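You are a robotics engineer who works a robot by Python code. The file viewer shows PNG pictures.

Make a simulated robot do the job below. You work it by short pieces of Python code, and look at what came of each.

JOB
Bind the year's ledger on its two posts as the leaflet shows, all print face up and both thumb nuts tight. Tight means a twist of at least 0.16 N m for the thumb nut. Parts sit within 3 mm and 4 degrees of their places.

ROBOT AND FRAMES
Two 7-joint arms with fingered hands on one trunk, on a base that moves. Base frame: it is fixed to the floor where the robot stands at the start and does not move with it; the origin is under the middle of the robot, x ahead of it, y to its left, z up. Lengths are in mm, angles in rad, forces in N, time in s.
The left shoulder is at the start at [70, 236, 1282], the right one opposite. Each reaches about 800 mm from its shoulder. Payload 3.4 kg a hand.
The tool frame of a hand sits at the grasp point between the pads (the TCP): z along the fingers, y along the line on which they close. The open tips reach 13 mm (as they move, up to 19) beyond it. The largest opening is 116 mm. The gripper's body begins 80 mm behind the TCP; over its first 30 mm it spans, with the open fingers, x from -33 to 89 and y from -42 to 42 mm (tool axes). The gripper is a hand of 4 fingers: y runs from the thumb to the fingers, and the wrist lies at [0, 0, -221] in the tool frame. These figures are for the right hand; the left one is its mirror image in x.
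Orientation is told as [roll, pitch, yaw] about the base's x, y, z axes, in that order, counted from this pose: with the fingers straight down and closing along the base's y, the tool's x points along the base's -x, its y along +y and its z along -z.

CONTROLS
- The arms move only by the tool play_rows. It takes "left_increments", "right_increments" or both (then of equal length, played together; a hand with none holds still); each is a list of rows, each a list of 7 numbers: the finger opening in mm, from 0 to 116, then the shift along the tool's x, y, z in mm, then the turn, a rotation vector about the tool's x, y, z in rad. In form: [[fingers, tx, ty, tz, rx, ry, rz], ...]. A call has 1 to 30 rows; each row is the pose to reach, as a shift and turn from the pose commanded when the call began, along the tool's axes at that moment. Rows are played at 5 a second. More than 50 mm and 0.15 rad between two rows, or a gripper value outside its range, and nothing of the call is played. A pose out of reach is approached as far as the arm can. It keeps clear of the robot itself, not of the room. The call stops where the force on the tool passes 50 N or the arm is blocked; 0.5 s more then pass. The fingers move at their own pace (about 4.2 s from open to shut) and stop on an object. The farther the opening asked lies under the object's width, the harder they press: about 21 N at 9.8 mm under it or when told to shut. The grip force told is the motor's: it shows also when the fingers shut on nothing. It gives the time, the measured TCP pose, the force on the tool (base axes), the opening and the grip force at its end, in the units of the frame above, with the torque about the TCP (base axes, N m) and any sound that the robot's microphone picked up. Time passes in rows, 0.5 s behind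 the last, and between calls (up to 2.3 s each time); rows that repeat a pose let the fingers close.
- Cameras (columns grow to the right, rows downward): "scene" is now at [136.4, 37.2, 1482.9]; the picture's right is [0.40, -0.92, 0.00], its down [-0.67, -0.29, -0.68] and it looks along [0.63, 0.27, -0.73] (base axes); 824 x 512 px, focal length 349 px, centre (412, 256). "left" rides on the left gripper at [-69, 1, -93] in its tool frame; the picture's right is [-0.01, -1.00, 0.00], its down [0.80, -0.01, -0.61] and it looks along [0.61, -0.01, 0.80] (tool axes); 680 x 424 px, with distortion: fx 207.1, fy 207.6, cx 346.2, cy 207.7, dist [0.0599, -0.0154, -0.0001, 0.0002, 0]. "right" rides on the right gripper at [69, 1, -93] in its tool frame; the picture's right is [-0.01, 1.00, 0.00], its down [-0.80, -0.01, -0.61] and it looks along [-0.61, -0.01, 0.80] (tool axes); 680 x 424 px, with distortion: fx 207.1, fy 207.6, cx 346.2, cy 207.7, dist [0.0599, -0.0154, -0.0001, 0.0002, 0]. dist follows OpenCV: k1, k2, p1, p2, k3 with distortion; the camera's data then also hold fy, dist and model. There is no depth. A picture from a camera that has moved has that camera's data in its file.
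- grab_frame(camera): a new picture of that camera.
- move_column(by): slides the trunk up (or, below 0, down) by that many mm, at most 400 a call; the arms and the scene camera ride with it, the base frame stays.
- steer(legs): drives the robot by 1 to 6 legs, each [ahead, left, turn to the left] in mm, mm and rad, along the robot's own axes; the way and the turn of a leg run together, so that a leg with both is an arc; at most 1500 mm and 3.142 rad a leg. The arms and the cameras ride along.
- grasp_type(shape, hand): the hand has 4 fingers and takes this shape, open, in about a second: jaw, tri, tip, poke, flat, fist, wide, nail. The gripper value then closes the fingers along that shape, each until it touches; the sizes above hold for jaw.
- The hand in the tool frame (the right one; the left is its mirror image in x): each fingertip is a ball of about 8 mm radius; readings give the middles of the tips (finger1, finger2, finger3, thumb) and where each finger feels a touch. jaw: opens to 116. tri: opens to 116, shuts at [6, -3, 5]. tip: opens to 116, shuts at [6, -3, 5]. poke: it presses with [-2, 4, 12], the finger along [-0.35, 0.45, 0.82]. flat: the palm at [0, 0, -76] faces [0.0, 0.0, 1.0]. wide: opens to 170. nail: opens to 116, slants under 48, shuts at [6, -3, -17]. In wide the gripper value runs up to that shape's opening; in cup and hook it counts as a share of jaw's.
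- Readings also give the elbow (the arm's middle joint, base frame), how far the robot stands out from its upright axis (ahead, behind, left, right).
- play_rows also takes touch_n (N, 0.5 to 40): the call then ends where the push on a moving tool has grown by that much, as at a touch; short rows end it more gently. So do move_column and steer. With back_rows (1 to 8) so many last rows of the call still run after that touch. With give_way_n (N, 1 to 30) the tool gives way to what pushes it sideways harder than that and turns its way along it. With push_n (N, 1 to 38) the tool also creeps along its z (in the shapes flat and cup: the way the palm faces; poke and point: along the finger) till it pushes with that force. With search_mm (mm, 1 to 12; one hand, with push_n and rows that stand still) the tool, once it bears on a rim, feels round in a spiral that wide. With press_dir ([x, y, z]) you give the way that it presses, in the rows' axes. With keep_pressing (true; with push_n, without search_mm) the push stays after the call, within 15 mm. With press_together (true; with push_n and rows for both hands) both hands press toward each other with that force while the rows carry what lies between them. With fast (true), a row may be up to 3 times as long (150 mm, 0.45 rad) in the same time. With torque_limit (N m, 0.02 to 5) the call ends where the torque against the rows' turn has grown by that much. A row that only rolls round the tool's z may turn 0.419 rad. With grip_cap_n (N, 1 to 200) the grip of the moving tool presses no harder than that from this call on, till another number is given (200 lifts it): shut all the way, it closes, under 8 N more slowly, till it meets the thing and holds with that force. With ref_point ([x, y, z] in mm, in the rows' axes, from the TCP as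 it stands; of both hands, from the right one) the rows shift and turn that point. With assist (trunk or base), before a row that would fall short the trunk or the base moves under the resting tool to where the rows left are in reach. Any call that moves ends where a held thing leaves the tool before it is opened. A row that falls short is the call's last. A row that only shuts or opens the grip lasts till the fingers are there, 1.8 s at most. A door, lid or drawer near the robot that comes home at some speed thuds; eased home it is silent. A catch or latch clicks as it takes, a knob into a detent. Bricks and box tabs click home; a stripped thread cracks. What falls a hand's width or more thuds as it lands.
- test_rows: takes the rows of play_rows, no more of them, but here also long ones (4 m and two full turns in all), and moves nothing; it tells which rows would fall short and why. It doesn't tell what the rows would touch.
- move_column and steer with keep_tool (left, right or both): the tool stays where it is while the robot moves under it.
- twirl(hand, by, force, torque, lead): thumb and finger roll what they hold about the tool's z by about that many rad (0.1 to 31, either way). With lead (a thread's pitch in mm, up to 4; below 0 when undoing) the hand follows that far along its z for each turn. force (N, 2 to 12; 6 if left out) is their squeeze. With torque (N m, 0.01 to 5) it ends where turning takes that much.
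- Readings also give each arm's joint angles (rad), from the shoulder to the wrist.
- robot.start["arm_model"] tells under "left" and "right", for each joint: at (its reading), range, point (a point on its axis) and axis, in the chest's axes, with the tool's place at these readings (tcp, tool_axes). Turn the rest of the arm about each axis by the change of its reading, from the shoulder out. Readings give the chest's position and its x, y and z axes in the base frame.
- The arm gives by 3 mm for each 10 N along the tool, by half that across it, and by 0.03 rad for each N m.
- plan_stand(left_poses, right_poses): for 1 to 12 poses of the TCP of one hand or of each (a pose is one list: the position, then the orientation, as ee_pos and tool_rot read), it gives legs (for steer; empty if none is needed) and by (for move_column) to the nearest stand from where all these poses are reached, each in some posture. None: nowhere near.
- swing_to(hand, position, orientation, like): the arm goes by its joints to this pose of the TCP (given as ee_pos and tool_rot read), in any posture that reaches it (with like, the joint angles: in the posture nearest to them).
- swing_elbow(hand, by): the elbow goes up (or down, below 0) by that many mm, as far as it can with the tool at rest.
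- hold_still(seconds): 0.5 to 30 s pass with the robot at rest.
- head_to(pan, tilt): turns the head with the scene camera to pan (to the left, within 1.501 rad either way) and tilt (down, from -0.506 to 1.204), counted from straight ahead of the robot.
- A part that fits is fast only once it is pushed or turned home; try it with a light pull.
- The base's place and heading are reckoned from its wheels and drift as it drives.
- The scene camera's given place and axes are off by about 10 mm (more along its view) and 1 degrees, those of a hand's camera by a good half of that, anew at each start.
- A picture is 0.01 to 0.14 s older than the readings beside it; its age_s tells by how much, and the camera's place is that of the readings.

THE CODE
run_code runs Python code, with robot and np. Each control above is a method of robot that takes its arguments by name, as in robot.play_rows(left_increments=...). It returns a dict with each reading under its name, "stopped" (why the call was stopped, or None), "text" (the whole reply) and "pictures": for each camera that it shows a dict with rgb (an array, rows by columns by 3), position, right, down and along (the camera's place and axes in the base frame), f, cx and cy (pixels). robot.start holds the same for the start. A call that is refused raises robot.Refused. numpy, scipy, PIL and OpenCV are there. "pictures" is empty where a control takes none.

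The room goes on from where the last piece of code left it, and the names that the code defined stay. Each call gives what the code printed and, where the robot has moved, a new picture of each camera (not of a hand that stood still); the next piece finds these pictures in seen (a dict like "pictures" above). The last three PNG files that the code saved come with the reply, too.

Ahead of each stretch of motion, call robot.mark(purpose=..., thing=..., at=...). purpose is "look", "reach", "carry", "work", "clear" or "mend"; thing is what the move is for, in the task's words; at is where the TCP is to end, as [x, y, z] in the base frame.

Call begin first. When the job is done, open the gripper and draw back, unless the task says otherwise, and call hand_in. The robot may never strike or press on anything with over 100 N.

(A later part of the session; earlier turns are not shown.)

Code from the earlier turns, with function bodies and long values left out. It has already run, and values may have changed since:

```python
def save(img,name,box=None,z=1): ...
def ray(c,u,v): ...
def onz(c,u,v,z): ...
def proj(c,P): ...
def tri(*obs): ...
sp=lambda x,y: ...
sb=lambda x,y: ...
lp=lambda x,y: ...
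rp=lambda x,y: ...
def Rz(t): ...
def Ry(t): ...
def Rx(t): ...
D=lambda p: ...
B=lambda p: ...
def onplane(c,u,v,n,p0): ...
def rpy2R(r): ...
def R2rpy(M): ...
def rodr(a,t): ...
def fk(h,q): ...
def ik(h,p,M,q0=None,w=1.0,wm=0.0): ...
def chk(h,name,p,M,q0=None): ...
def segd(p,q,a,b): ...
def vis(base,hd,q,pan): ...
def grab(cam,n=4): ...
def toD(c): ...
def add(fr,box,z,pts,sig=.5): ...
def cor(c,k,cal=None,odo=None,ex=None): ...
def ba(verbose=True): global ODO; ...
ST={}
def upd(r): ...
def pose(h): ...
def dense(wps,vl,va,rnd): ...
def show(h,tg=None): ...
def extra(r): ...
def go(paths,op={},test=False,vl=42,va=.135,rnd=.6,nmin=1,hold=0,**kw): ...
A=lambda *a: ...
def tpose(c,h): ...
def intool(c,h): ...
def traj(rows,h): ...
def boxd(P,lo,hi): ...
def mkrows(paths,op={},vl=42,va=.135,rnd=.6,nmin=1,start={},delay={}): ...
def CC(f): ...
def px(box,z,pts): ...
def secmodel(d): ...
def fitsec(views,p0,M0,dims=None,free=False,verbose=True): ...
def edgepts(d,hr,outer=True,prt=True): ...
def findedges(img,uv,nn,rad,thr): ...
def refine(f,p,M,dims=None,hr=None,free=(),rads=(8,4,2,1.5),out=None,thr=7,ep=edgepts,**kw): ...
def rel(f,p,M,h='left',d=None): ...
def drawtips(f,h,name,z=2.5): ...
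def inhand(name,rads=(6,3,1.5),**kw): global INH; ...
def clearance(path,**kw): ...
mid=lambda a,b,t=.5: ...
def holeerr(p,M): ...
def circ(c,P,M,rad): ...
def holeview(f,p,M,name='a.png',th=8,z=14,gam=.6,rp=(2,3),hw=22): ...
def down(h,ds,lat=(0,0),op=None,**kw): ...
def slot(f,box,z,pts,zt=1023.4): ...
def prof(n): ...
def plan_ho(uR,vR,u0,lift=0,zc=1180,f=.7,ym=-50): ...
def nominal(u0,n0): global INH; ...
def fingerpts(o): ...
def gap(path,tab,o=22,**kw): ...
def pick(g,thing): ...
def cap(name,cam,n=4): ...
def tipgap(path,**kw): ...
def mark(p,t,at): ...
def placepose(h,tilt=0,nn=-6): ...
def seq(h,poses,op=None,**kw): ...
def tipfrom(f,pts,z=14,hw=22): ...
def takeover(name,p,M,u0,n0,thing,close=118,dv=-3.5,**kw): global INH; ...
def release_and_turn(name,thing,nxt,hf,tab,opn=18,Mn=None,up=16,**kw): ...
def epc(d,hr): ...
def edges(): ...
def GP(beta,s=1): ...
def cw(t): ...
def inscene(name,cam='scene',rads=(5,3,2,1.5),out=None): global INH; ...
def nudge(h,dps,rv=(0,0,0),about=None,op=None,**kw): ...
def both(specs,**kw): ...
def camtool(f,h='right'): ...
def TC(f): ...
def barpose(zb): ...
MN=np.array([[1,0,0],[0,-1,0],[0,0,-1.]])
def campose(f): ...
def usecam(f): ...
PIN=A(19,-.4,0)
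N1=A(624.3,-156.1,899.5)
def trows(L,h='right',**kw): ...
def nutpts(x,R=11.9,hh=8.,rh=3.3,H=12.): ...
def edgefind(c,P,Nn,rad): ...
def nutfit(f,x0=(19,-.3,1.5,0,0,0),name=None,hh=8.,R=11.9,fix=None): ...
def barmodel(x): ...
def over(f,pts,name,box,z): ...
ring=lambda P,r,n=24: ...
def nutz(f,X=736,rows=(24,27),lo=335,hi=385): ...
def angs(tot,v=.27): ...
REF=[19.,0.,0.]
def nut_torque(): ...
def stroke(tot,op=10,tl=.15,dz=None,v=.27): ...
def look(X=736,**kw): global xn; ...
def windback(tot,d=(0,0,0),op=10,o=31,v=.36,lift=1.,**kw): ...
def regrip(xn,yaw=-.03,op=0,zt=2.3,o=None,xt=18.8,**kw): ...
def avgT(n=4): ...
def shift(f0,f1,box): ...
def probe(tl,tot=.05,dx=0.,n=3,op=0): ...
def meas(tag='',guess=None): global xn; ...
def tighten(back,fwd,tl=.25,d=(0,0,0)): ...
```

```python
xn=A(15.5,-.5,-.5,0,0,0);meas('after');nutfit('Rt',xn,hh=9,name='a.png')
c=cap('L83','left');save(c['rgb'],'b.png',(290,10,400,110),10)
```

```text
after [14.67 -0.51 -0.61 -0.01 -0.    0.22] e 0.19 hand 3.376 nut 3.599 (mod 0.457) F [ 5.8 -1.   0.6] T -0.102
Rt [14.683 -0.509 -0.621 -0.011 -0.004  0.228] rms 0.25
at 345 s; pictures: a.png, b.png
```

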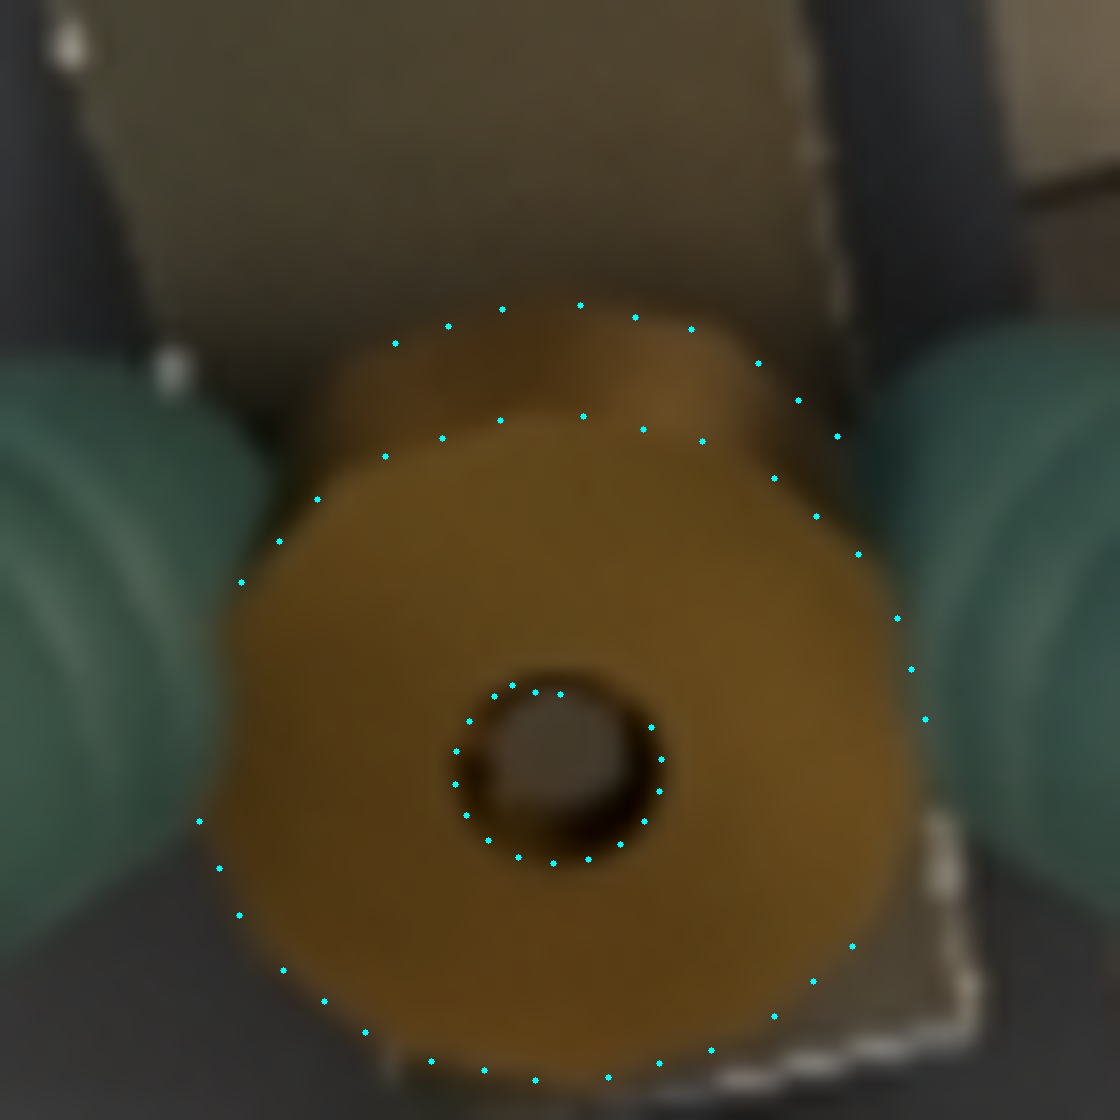

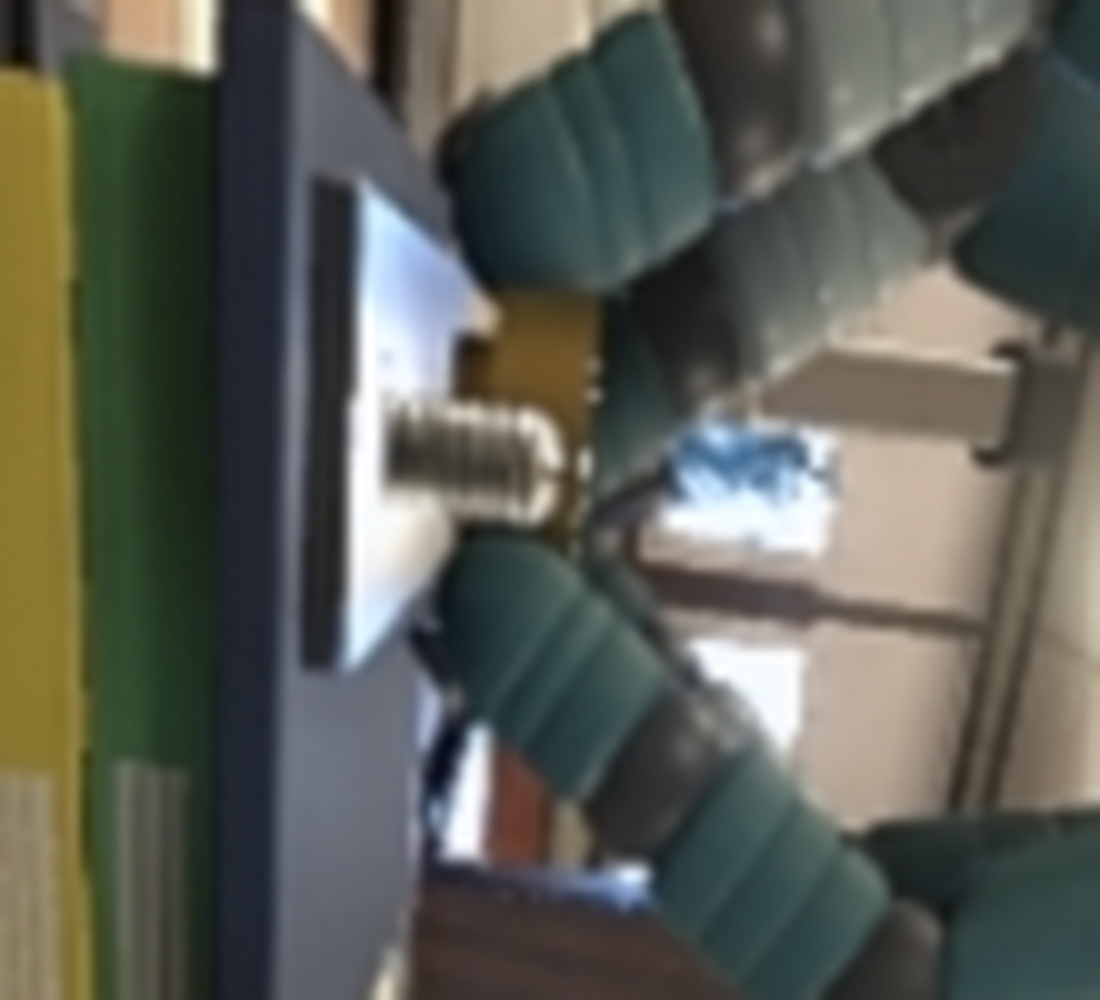

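```python
xn=A(18.2,-.5,-.3,0,0,.1)
r=tighten(.42,.38,tl=.2,d=(-.55,.2,-.4))
```

```text
right [758.2 263.7 944.9]  F [-0.1 -1.3 -0.6] T [-0.01  0.01 -0.03] w 13.9 g 21.1
t 350.7 stopped: None {'left_mean force': [0.02, 0.03, -0.01], 'right_mean force': [0.1, -0.94, -0.06], 'right_touch': [[18.9, 11.7, 4.0], None, None, [18.1, -11.0, 2.9]], "right joints allow a turn about the tool's z of": [0.524, -5.236]}
grip [18.66 -0.35  0.25  0.    0.01  0.11] e 0.14 hand 2.961 nut 3.070 (mod 0.452) F [ 0.3 -1.2  0.6] T 0.053
right [759.5 256.9 946.2]  F [ 4.9  0.9 -0.8] T [-0.02 -0.07 -0.01] w 14.0 g 21.5
t 352.1 stopped: stopped in row 4 (right hand): the torque grew by the amount asked; the commanded pose is now the measured one {'right_touch': [[20.2, 11.2, 3.6], None, None, [19.0, -10.8, 2.6]], "right joints allow a turn about the tool's z of": [0.349, -5.585], 'stopped in row 4 (right hand)': 'the torque grew by the amount asked; the commanded pose is now the measured one'}
after [19.59 -0.23  3.17 -0.1  -0.36 -0.21] e 0.37 hand 3.262 nut 3.052 (mod 0.434) F [-4.8  1.5  0.8] T -0.018
[-3.99  0.73  0.13] [ 0.001 -0.041  0.01 ] -0.004 [[20.1, 10.8, 4.9], None, None, [19.1, -10.9, 2.9]] 21.4
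[-4.47  0.91 -0.16] [-0.028 -0.049  0.03 ] 0.013 [[19.5, 10.4, 4.6], None, None, [19.3, -10.9, 3.1]] 20.6
mean 0.004
at 353 s; pictures: scene, right
```

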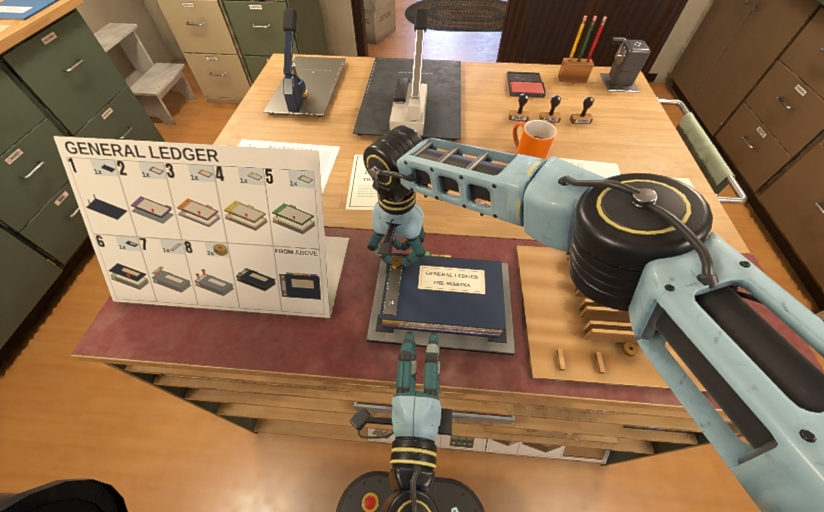

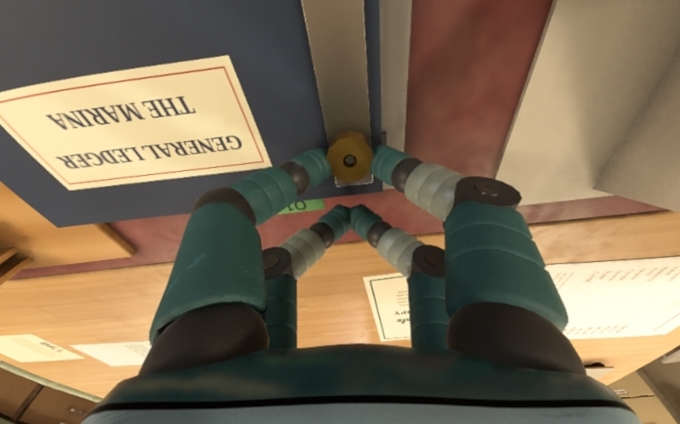

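```python
xn=A(21.3,-.5,0,0,0,0);meas('after');nutfit('Rt',xn,hh=9,name='a.png')
```

```text
after [20.77 -0.42  0.39  0.01  0.   -0.2 ] e 0.16 hand 3.262 nut 3.061 (mod 0.443) F [-3.9  0.8  0.2] T 0.015
Rt [20.768 -0.421  0.372  0.008  0.003 -0.201] rms 0.13
at 353 s; pictures: a.png
```

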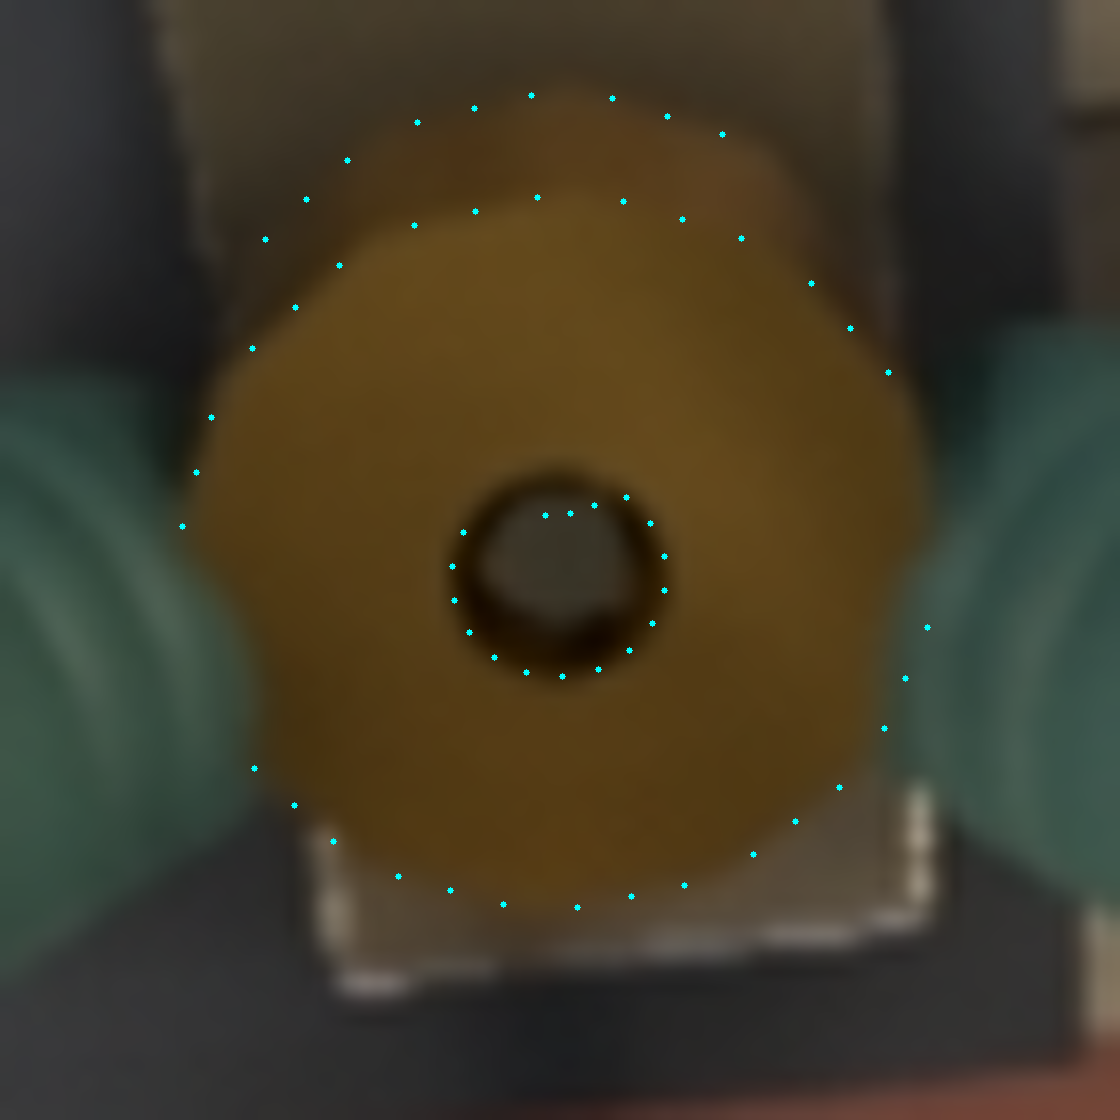

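```python
mark('clear','thumb nut',pose('right')[0]+[0,0,20])
r=trows([(33,0,0,0),(33,0,0,-3),(33,0,0,-10),(33,0,0,-20)])
cap('R46','right');usecam('R46');pr,Mr=pose('right')
Mg=Rz(.026)@MN;g=A(N1[0]-1,N1[1],945)-Mg@PIN
PR=[(pr+A(-3,-20,28),Rz(-2.9)@MN),(A(700,90,1000),Rz(-1.7)@MN),(g+A(5,25,38),Rz(-.15)@MN),(g,Mg)]
rows=mkrows({'right':PR},va=.145);t=robot.test_rows(**rows)['text'];print(len(rows['right_increments']),t)
if t.startswith('every row'):
    mark('reach','thumb nut',A(g[0],g[1],902))
    r=go({'right':PR},va=.145)
    c=cap('R47','right');save(c['rgb'],'a.png',(290,70,410,170),11)
```

```text
right [756.8 258.1 966.6]  F [ 0.3 -0.6  0.4] T [ 0.03 -0.    0.  ] w 34.8 g 0.0
t 355.9 stopped: None {"right joints allow a turn about the tool's z of": [0.349, -5.585]}
26 right hand would fall short: row 24, 25, 26 (row 24: joint 6, 7 at its end (1 is at the shoulder); short by 6.0 mm and 2.112 rad; another posture of the arm reaches the last pose; with assist the robot looks for a place from which the rows are in reach)
right fingertips at the last pose, as now bent (base frame): [[645.0, 72.0, 940.0], [611.0, 56.0, 941.0], [590.0, 102.0, 940.0], [625.0, 117.0, 941.0]]
at 356 s; pictures: scene, right
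```

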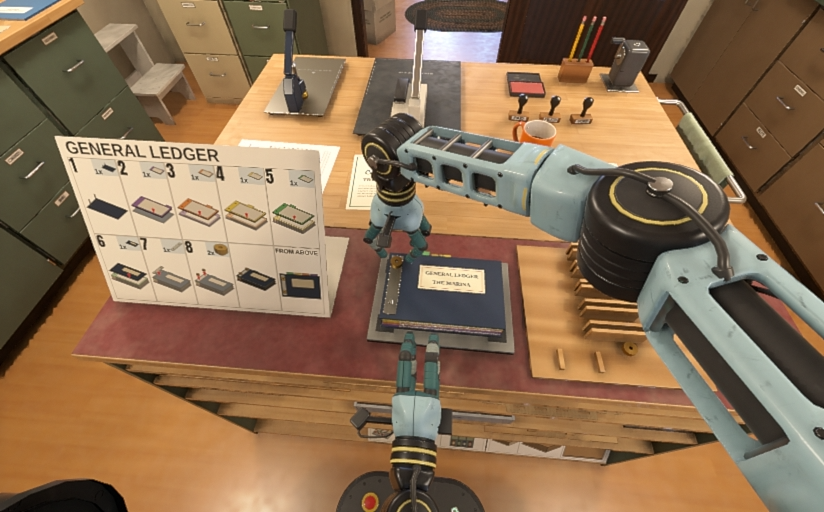

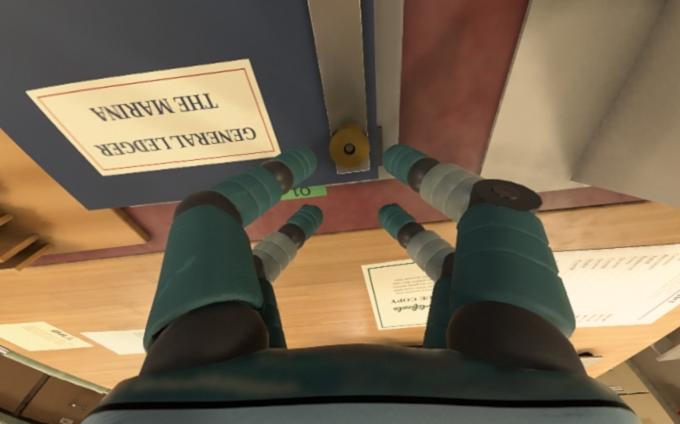

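```python
_mk=mkrows
def mkrows(*a,**k):
    out=_mk(*a,**k)
    for key,R in out.items():
        prev=np.zeros(3)
        for i,w in enumerate(R):
            v=A(*w[4:]);n=np.linalg.norm(v)
            if n>1:
                u=v*(1-2*np.pi/n)
                if np.linalg.norm(u-prev)<np.linalg.norm(v-prev): v=u
            R[i]=w[:4]+[float(x) for x in v];prev=v
    return out
rows=mkrows({'right':PR},va=.145);t=robot.test_rows(**rows)['text'];print(len(rows['right_increments']),t)
if t.startswith('every row'):
    mark('reach','thumb nut',A(g[0],g[1],902))
    r=go({'right':PR},va=.145)
    c=cap('R47','right');save(c['rgb'],'a.png',(290,70,410,170),11)
```

```text
26 every row is in reach
right fingertips at the last pose, as now bent (base frame): [[645.0, 72.0, 940.0], [611.0, 56.0, 941.0], [590.0, 102.0, 940.0], [625.0, 117.0, 941.0]]
right [ 603.9 -158.6  945.5] err [-0.4 -1.6  0.5] [ 0.    -0.003  0.   ] F [-0.2 -0.2  1. ] T [ 0.    0.   -0.02] w 34.6 g 0.0
t 361.7 stopped: None {"right joints allow a turn about the tool's z of": [3.84, -1.92]}
at 362 s; pictures: scene, right, a.png
```

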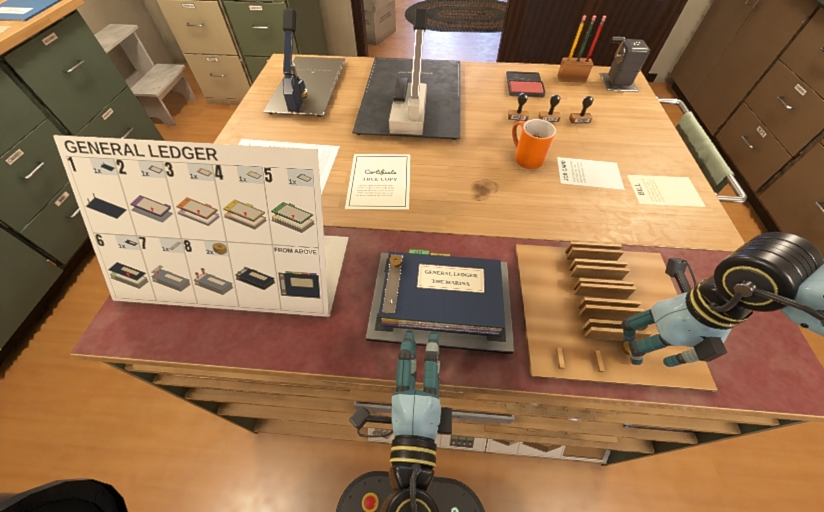

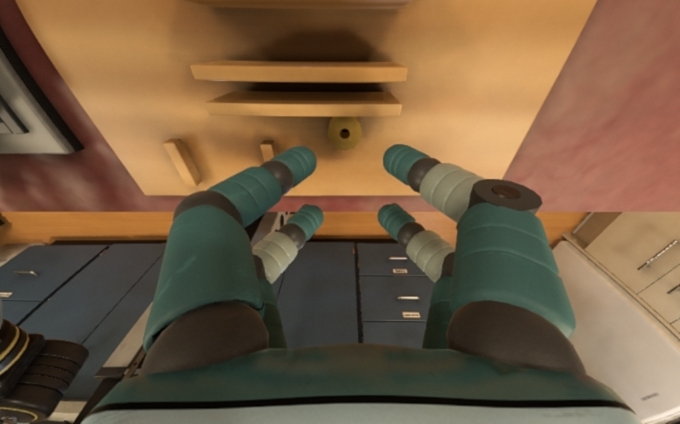

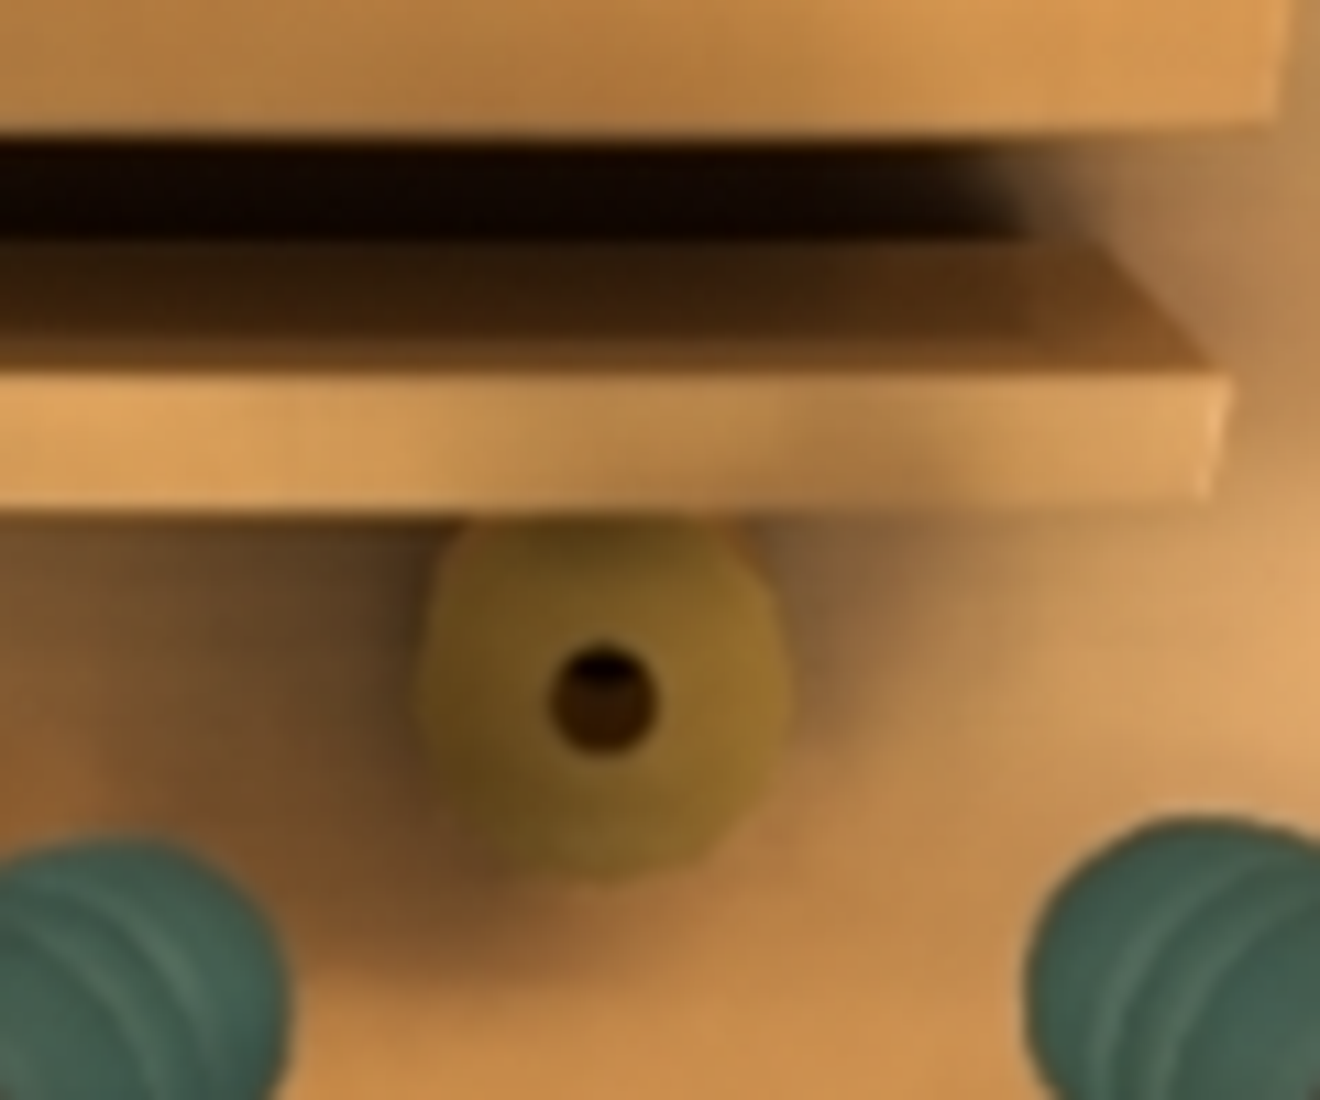

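```python
cap('S17','scene');cap('L84','left')
usecam('R47');N=onz(CC('R47'),*px((290,70),11,dict(c=(603,700)))['c'],899.7);print(N,pose('right')[0])
g=A(N[0],N[1],902.3)-Mg@A(18.3,-.3,0)
r=go({'right':[(g+A(0,0,32),Mg),(g,Mg)]},vl=10,va=.06,touch_n=3)
c=cap('R48','right');save(c['rgb'],'a.png',(270,110,430,210),9)
xn=A(18.3,-.3,2.7,0,0,0);meas('open')
```

```text
[ 623.987 -156.516  899.7  ] [ 604.399 -160.144  944.835]
right [ 605.4 -152.9  902. ] err [-0.3  4.4 -0.3] [ 0.002 -0.001  0.   ] F [ 0.3  0.3 -0.1] T [-0.01  0.01  0.01] w 34.6 g 0.1
t 365.1 stopped: None {"right joints allow a turn about the tool's z of": [3.84, -2.094]}
open [17.94  0.99  1.9   0.01 -0.01  0.23] e 0.26 hand -0.026 nut 0.208 (mod 0.208) F [ 0.3 -0.3  0.1] T -0.005
at 365 s; pictures: scene, right, a.png
```

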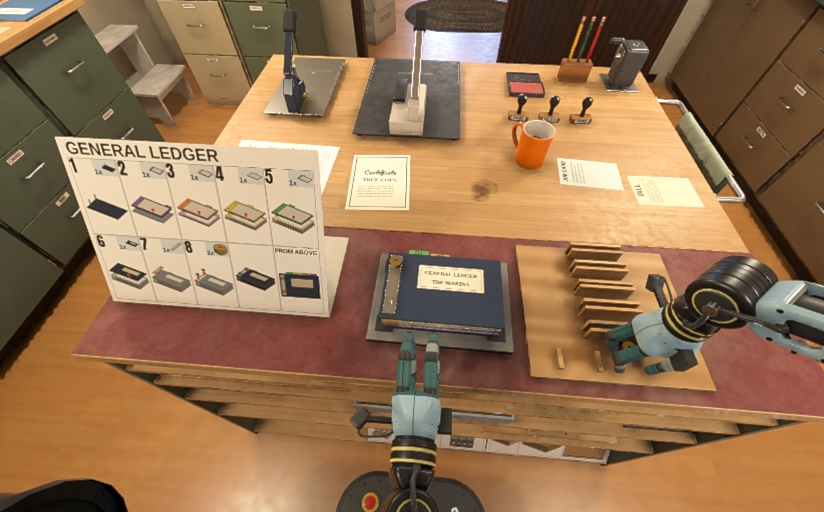

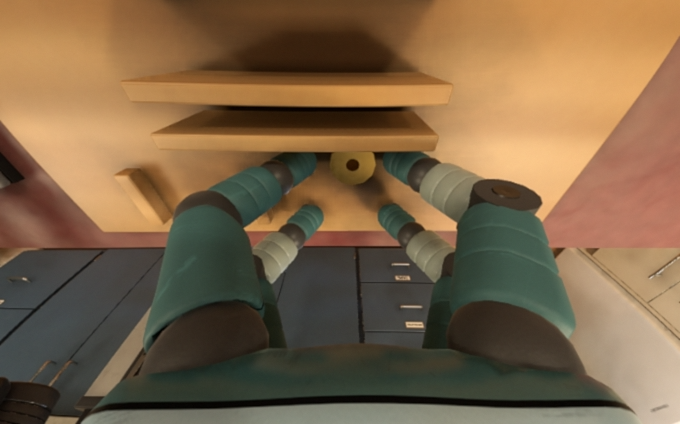

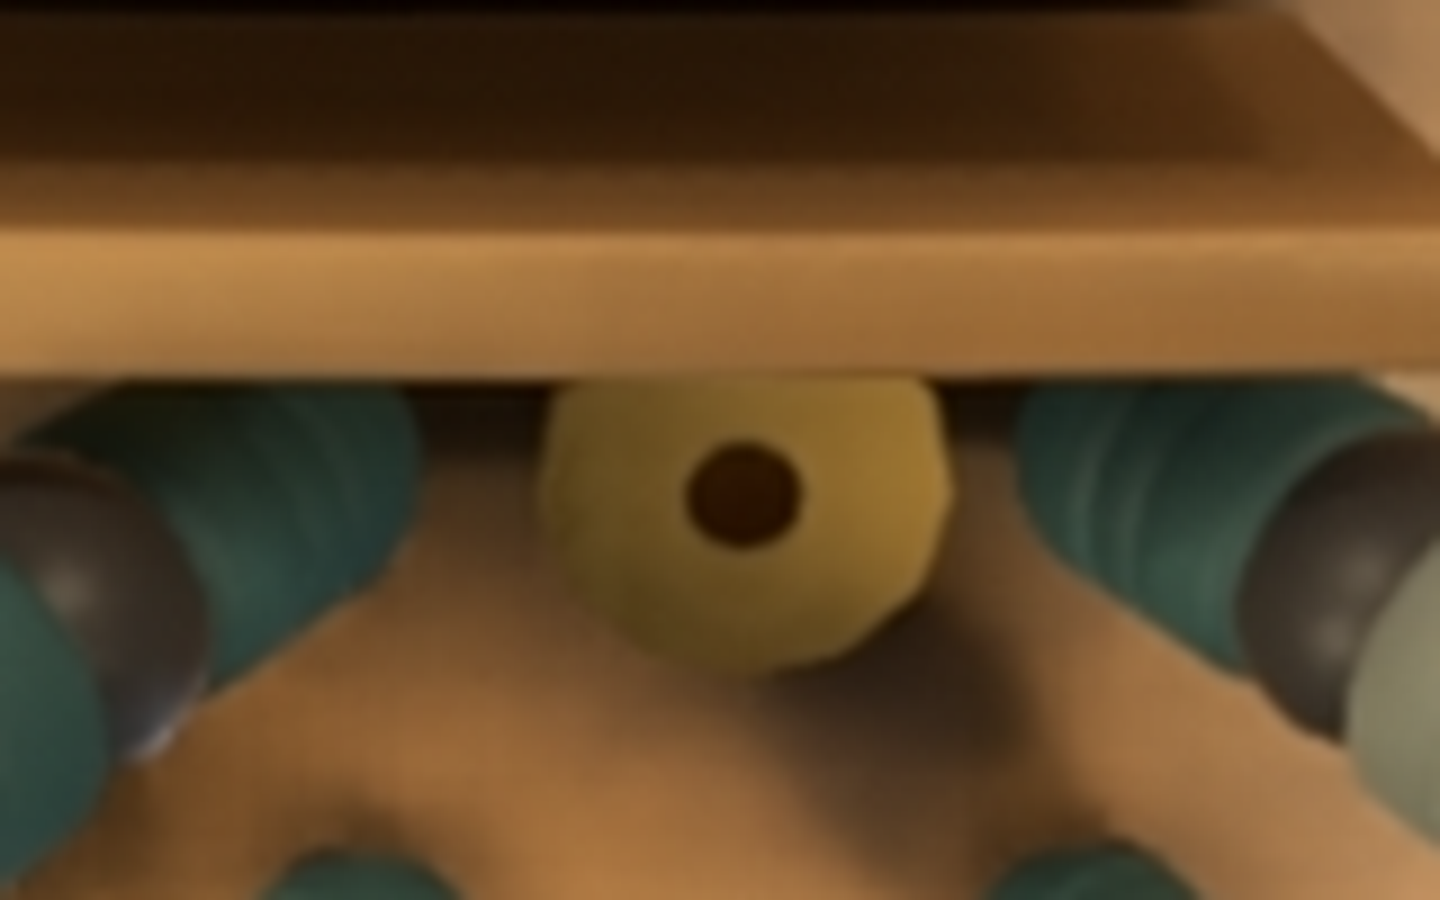

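```python
r=trows([(33,-.4,1.0,.8),(10,-.5,1.3,1.3)]+[(10,-.5,1.3,1.5)]*3,grip_cap_n=8)
print(ST['right_fingertips'])
if 12<ST['right_width']<26:
    mark('carry','thumb nut',A(670,249,953))
    r=down('right',[-4,-12,-20,-28,-36,-42],lat=(-2,0))
c=cap('R49','right');xn=A(18.2,0,1.8,0,0,0);meas('held');nutfit('R49',xn,hh=9,name='a.png')
cr=CC('R45');print(onz(cr,1122/2.2-.5,314/2.2-.5,946));save(cr['rgb'],'b.png',(480,120,530,160),20)
```

```text
right [ 603.9 -157.2  901.4]  F [-0.6  0.3  1.7] T [-0.03 -0.02  0.01] w 18.2 g 3.4
t 367.0 stopped: None {'left_mean force': [0.0, -0.04, -0.14], 'right_mean force': [-0.04, 0.07, 1.87], 'right_touch': [[18.0, 13.0, 5.6], None, None, [16.7, -12.3, 5.1]], "right joints allow a turn about the tool's z of": [3.84, -2.094]}
[[18.6, 17.7, 4.4], [-18.8, 10.3, 2.3], [-19.1, -9.0, 1.1], [19.0, -17.0, 3.9]]
right [ 601.6 -157.3  943.4]  F [ 0.8 -0.2 -0.4] T [-0.01  0.01  0.02] w 18.7 g 3.8
t 368.7 stopped: None {'right_touch': [[17.9, 11.7, 3.7], None, None, [17.3, -11.6, 4.5]], "right joints allow a turn about the tool's z of": [3.84, -1.92]}
held [16.95 -0.47  3.09 -0.01  0.01  0.22] e 0.13 hand -0.026 nut 0.191 (mod 0.191) F [0.8 0.2 0.4] T -0.024
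R49 [16.929 -0.466  3.144 -0.007  0.008  0.222] rms 0.11
[659.677 259.788 946.   ]
at 369 s; pictures: scene, right, a.png, b.png
```

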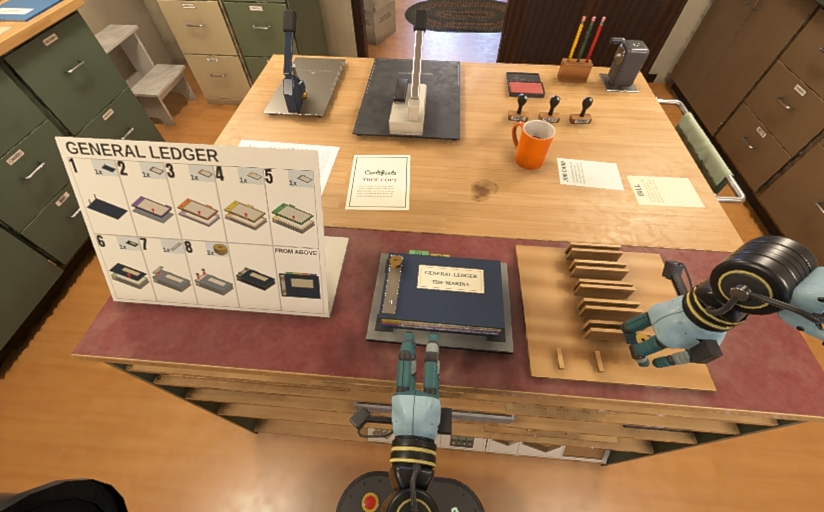

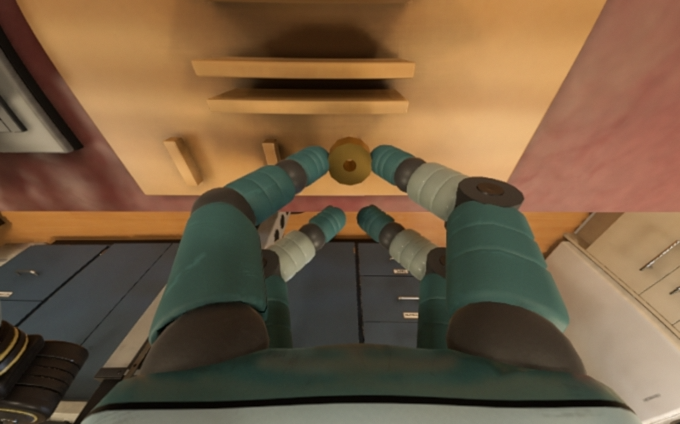

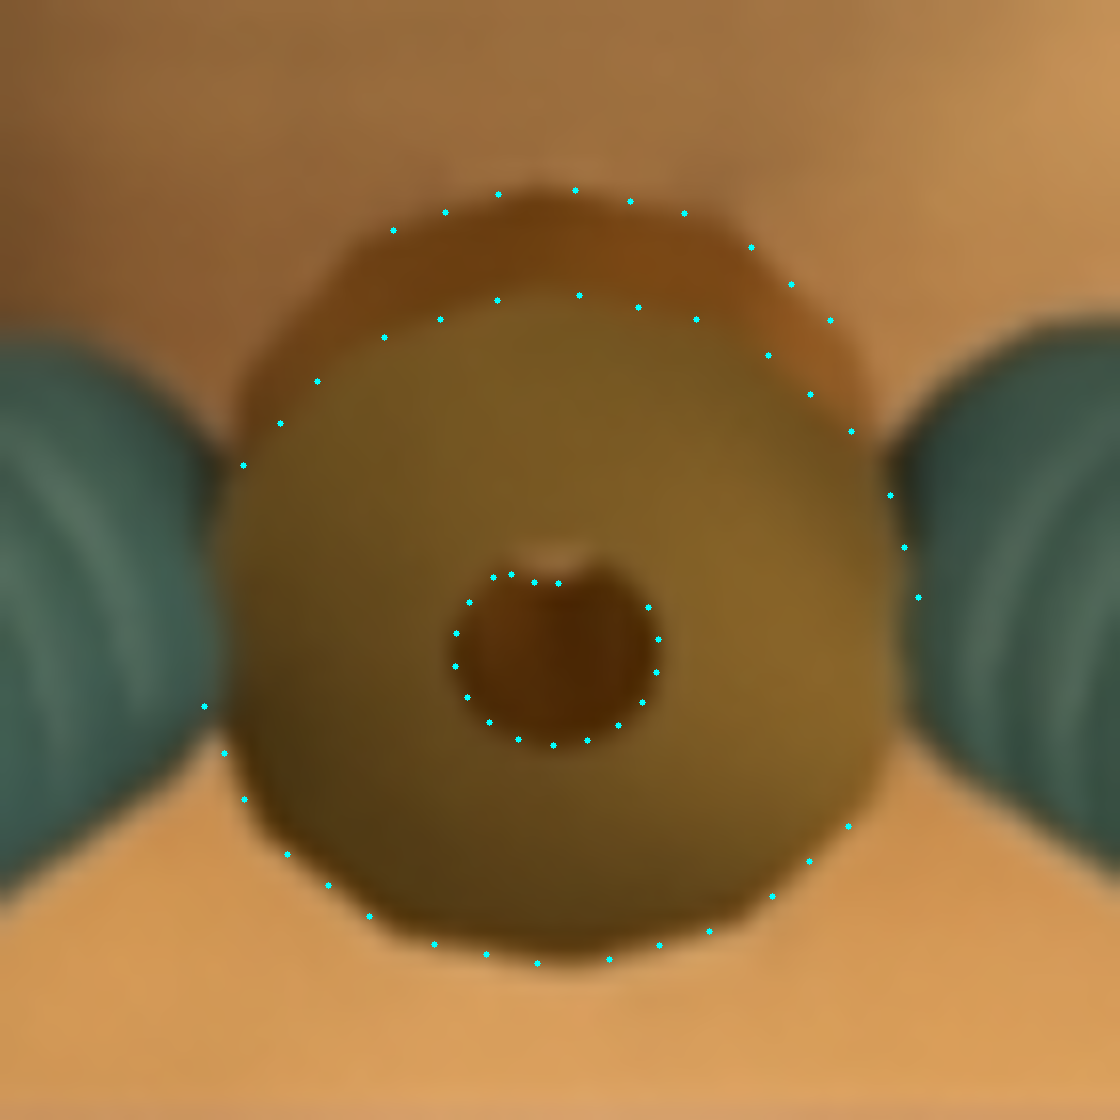

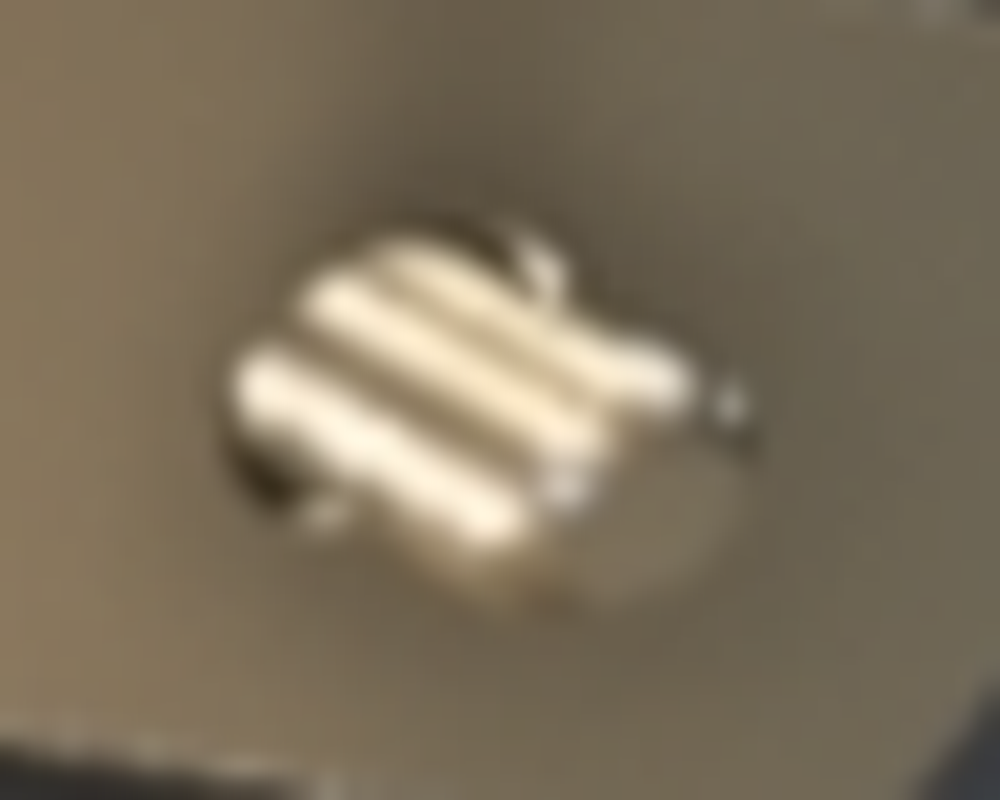

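```python
cr=CC('R45');PN=onz(cr,*px((480,120),20,dict(c=(645,515)))['c'],946);p,M=campose('R45');PFn=p+M@A(40,.8,6.5);print(PN,PFn,np.linalg.norm((PN-PFn)[:2]))
usecam('R49');pr,Mr=pose('right');NUT=A(17.2,-.45,0)
Mt=Rz(2.35)@MN;g=A(PN[0]+.4,PN[1],968)-Mt@NUT
PR=[(pr+A(15,40,42),Rz(.25)@MN),(A(680,110,1000),Rz(1.45)@MN),(g+A(3,-8,28),Rz(2.3)@MN),(g,Mt)]
rows=mkrows({'right':PR},{'right':6});t=robot.test_rows(**rows)['text'];print(len(rows['right_increments']),t)
if t.startswith('every row'):
    mark('carry','thumb nut',g-[0,0,15])
    r=go({'right':PR},{'right':6})
    c=cap('R50','right');save(c['rgb'],'a.png',(270,40,560,260),5)
    c=cap('L85','left');save(c['rgb'],'b.png',(290,10,410,110),10)
    meas('held');print(ST['right_joint angles'])
```

```text
[657.634 260.956 946.   ] [738.064 260.761 946.45 ] 80.42986691543759
21 every row is in reach
right fingertips at the last pose, as now bent (base frame): [[512.0, 511.0, 962.0], [545.0, 492.0, 963.0], [536.0, 471.0, 964.0], [498.0, 479.0, 962.0]]
right [670.2 251.4 965.7] err [-0.2  2.4 -2.3] [0.001 0.006 0.001] F [ 1.2 -0.8 -0.1] T [-0.01 -0.02  0.01] w 18.2 g 3.2
t 374.1 stopped: None {'right_touch': [[18.3, 12.1, 5.1], None, None, [17.1, -10.9, 3.7]], "right joints allow a turn about the tool's z of": [5.585, -0.349]}
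held [17.09  0.05  3.13  0.02 -0.    0.23] e 0.11 hand -2.350 nut -2.117 (mod 0.501) F [-1.4  0.3  0.1] T -0.015
[1.536, 0.075, -1.815, 1.424, -1.564, 1.321, -2.571]
at 374 s; pictures: scene, right, a.png, b.png
```

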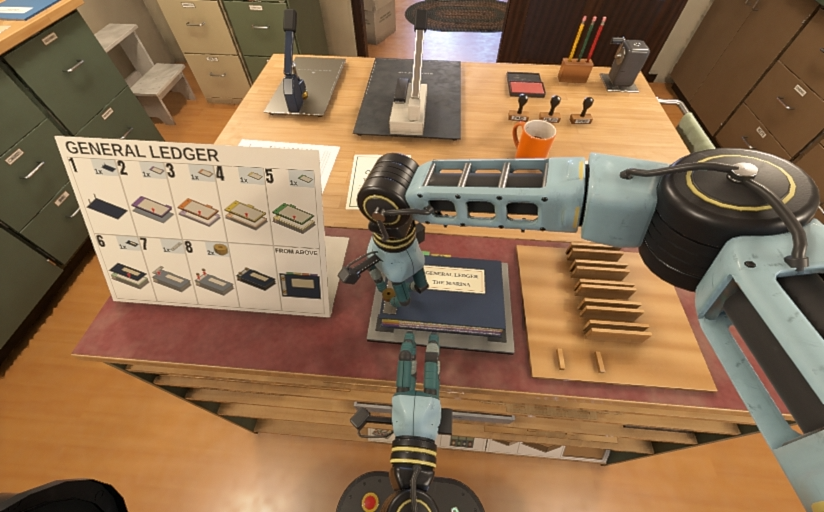

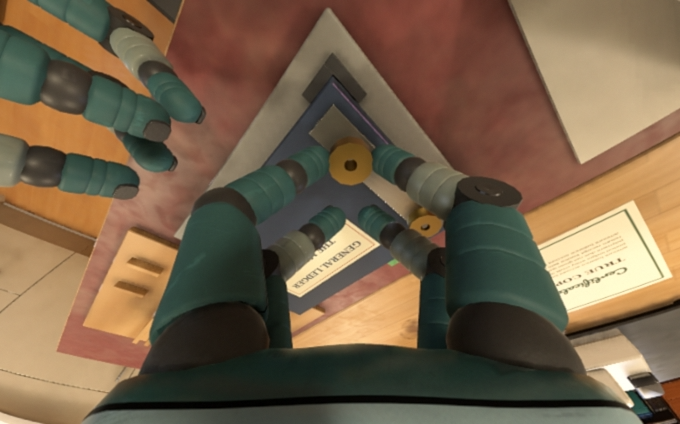

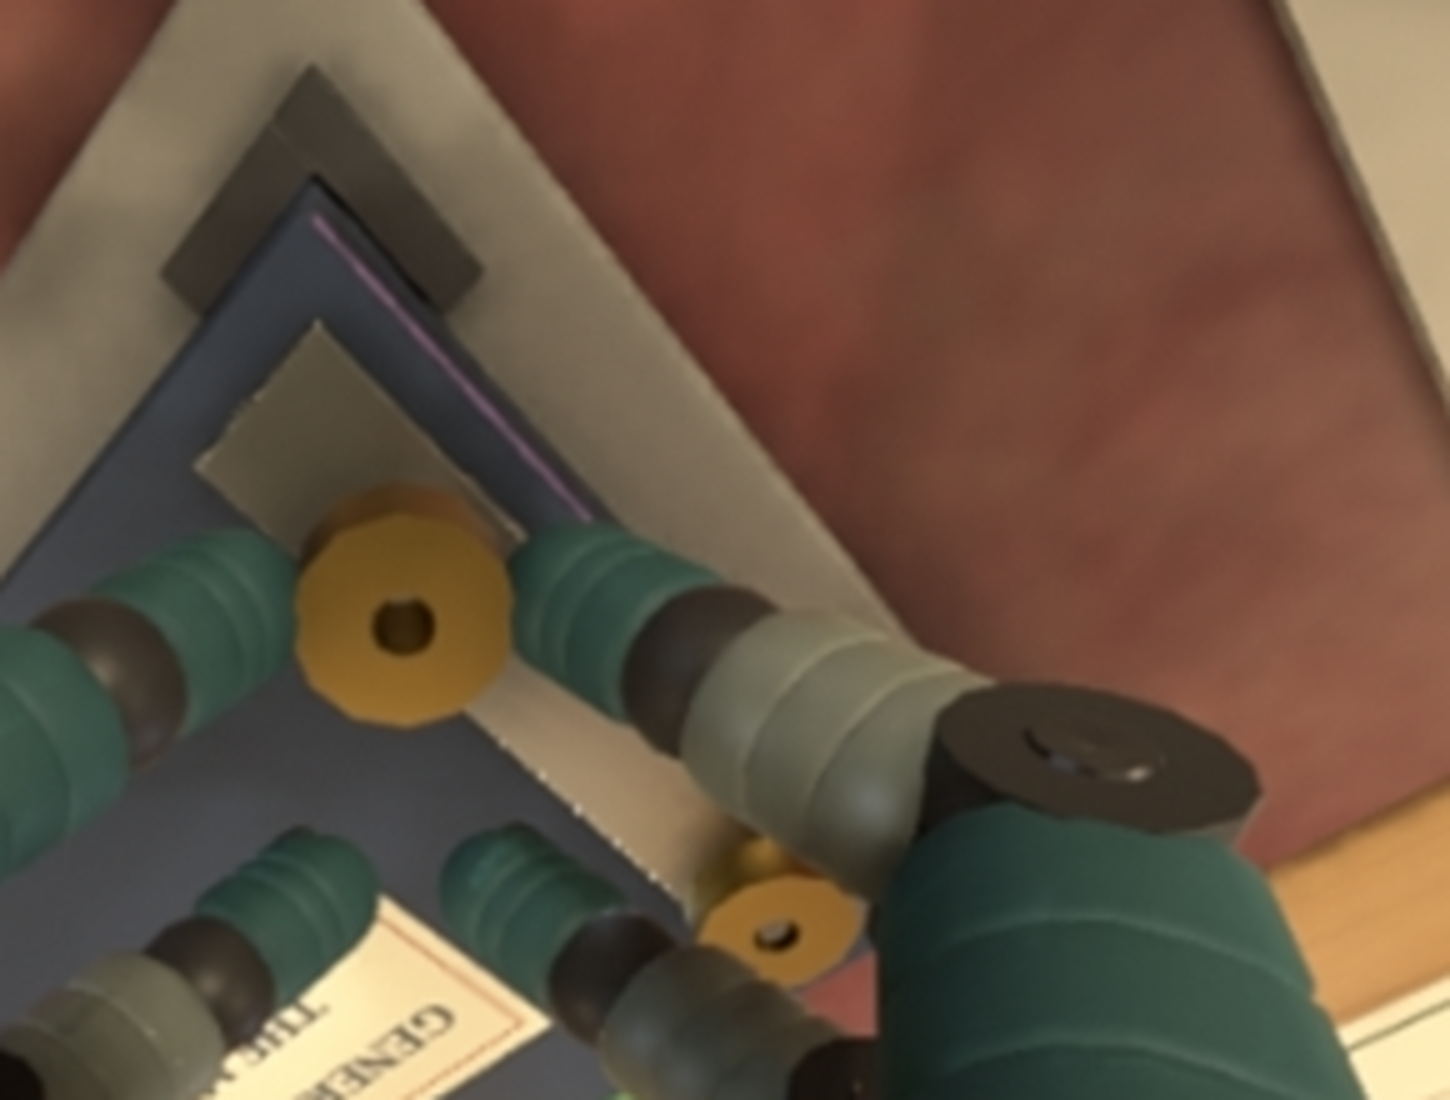

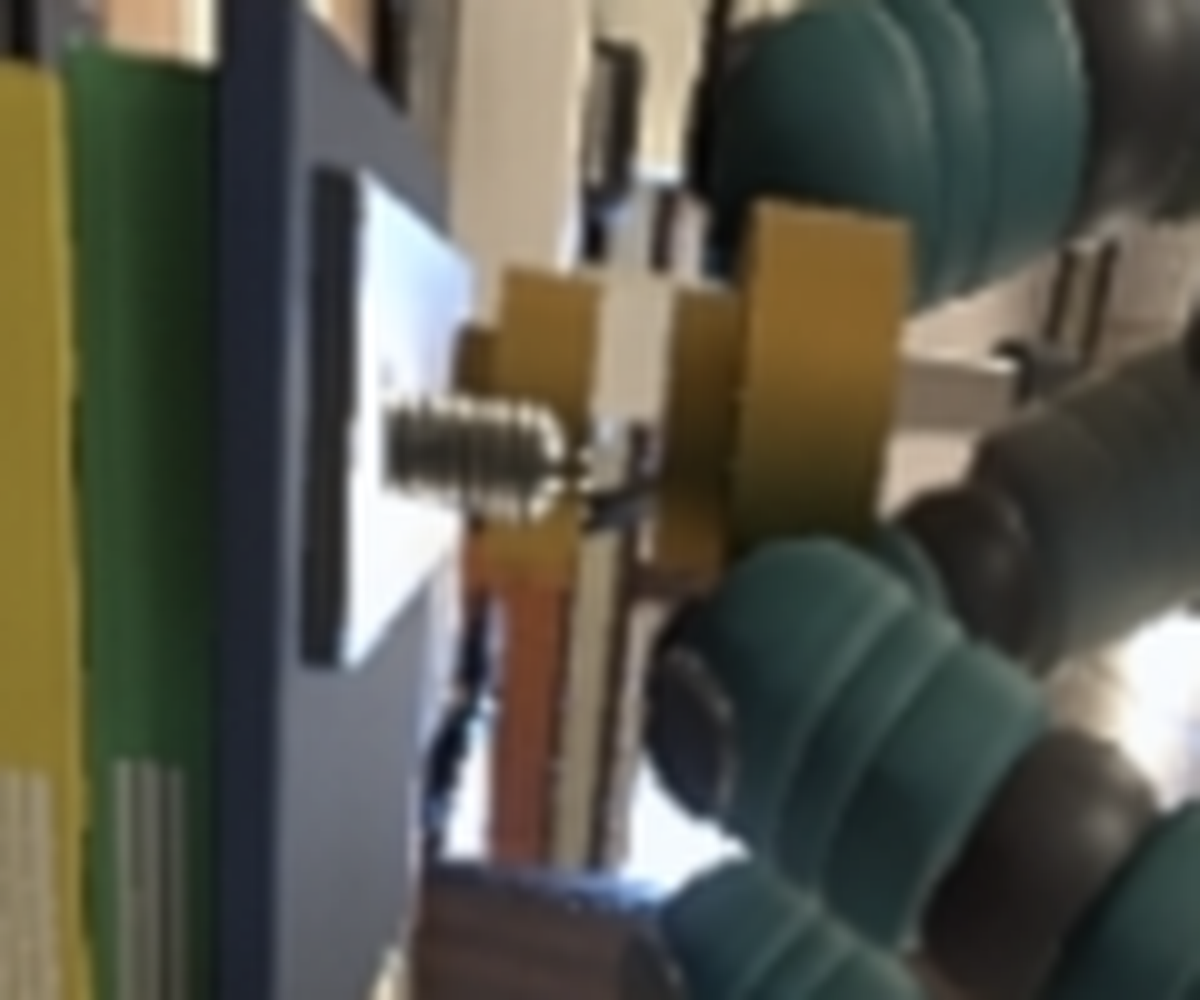

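```python
cr=CC('R50');a=px((270,40),5,dict(k1=(318,320),k2=(194,465),far=(775,935)))
K1,K2=onz(cr,*a['k1'],934.8),onz(cr,*a['k2'],934.8);FN=onz(cr,*a['far'],946.8);p,M=campose('R50');nb=p+M@A(17.3,.05,14.7)
print(K1,K2,FN,'post via bar',(K1+K2)/2+[21.8,-.2,0],'via far nut',FN[0]-80,'nut',nb)
cl=CC('L64');b=px((290,10),10,dict(post=(560,463),c1=(675,289),c2=(652,568),h1=(758,200),h2=(908,220)))
o={k:onplane(cl,*b[k],A(1,0,0),A(658,0,0)) for k in b};print({k:v.round(1) for k,v in o.items()},(o['c1']+o['c2'])/2-o['post'])
```

```text
[635.76  274.176 934.8  ] [635.284 252.362 934.8  ] [737.904 261.096 946.8  ] post via bar [657.322 263.069 934.8  ] via far nut 657.9042415358372 nut [658.084 264.132 951.058]
{'post': array([658. , 260.6, 945.4]), 'c1': array([658. , 269.8, 951.6]), 'c2': array([658. , 255.9, 952.1]), 'h1': array([658. , 274.3, 956. ]), 'h2': array([658. , 274.4, 965.3])} [0.    2.22  6.434]
at 374 s; pictures: none, as the robot has not moved
```

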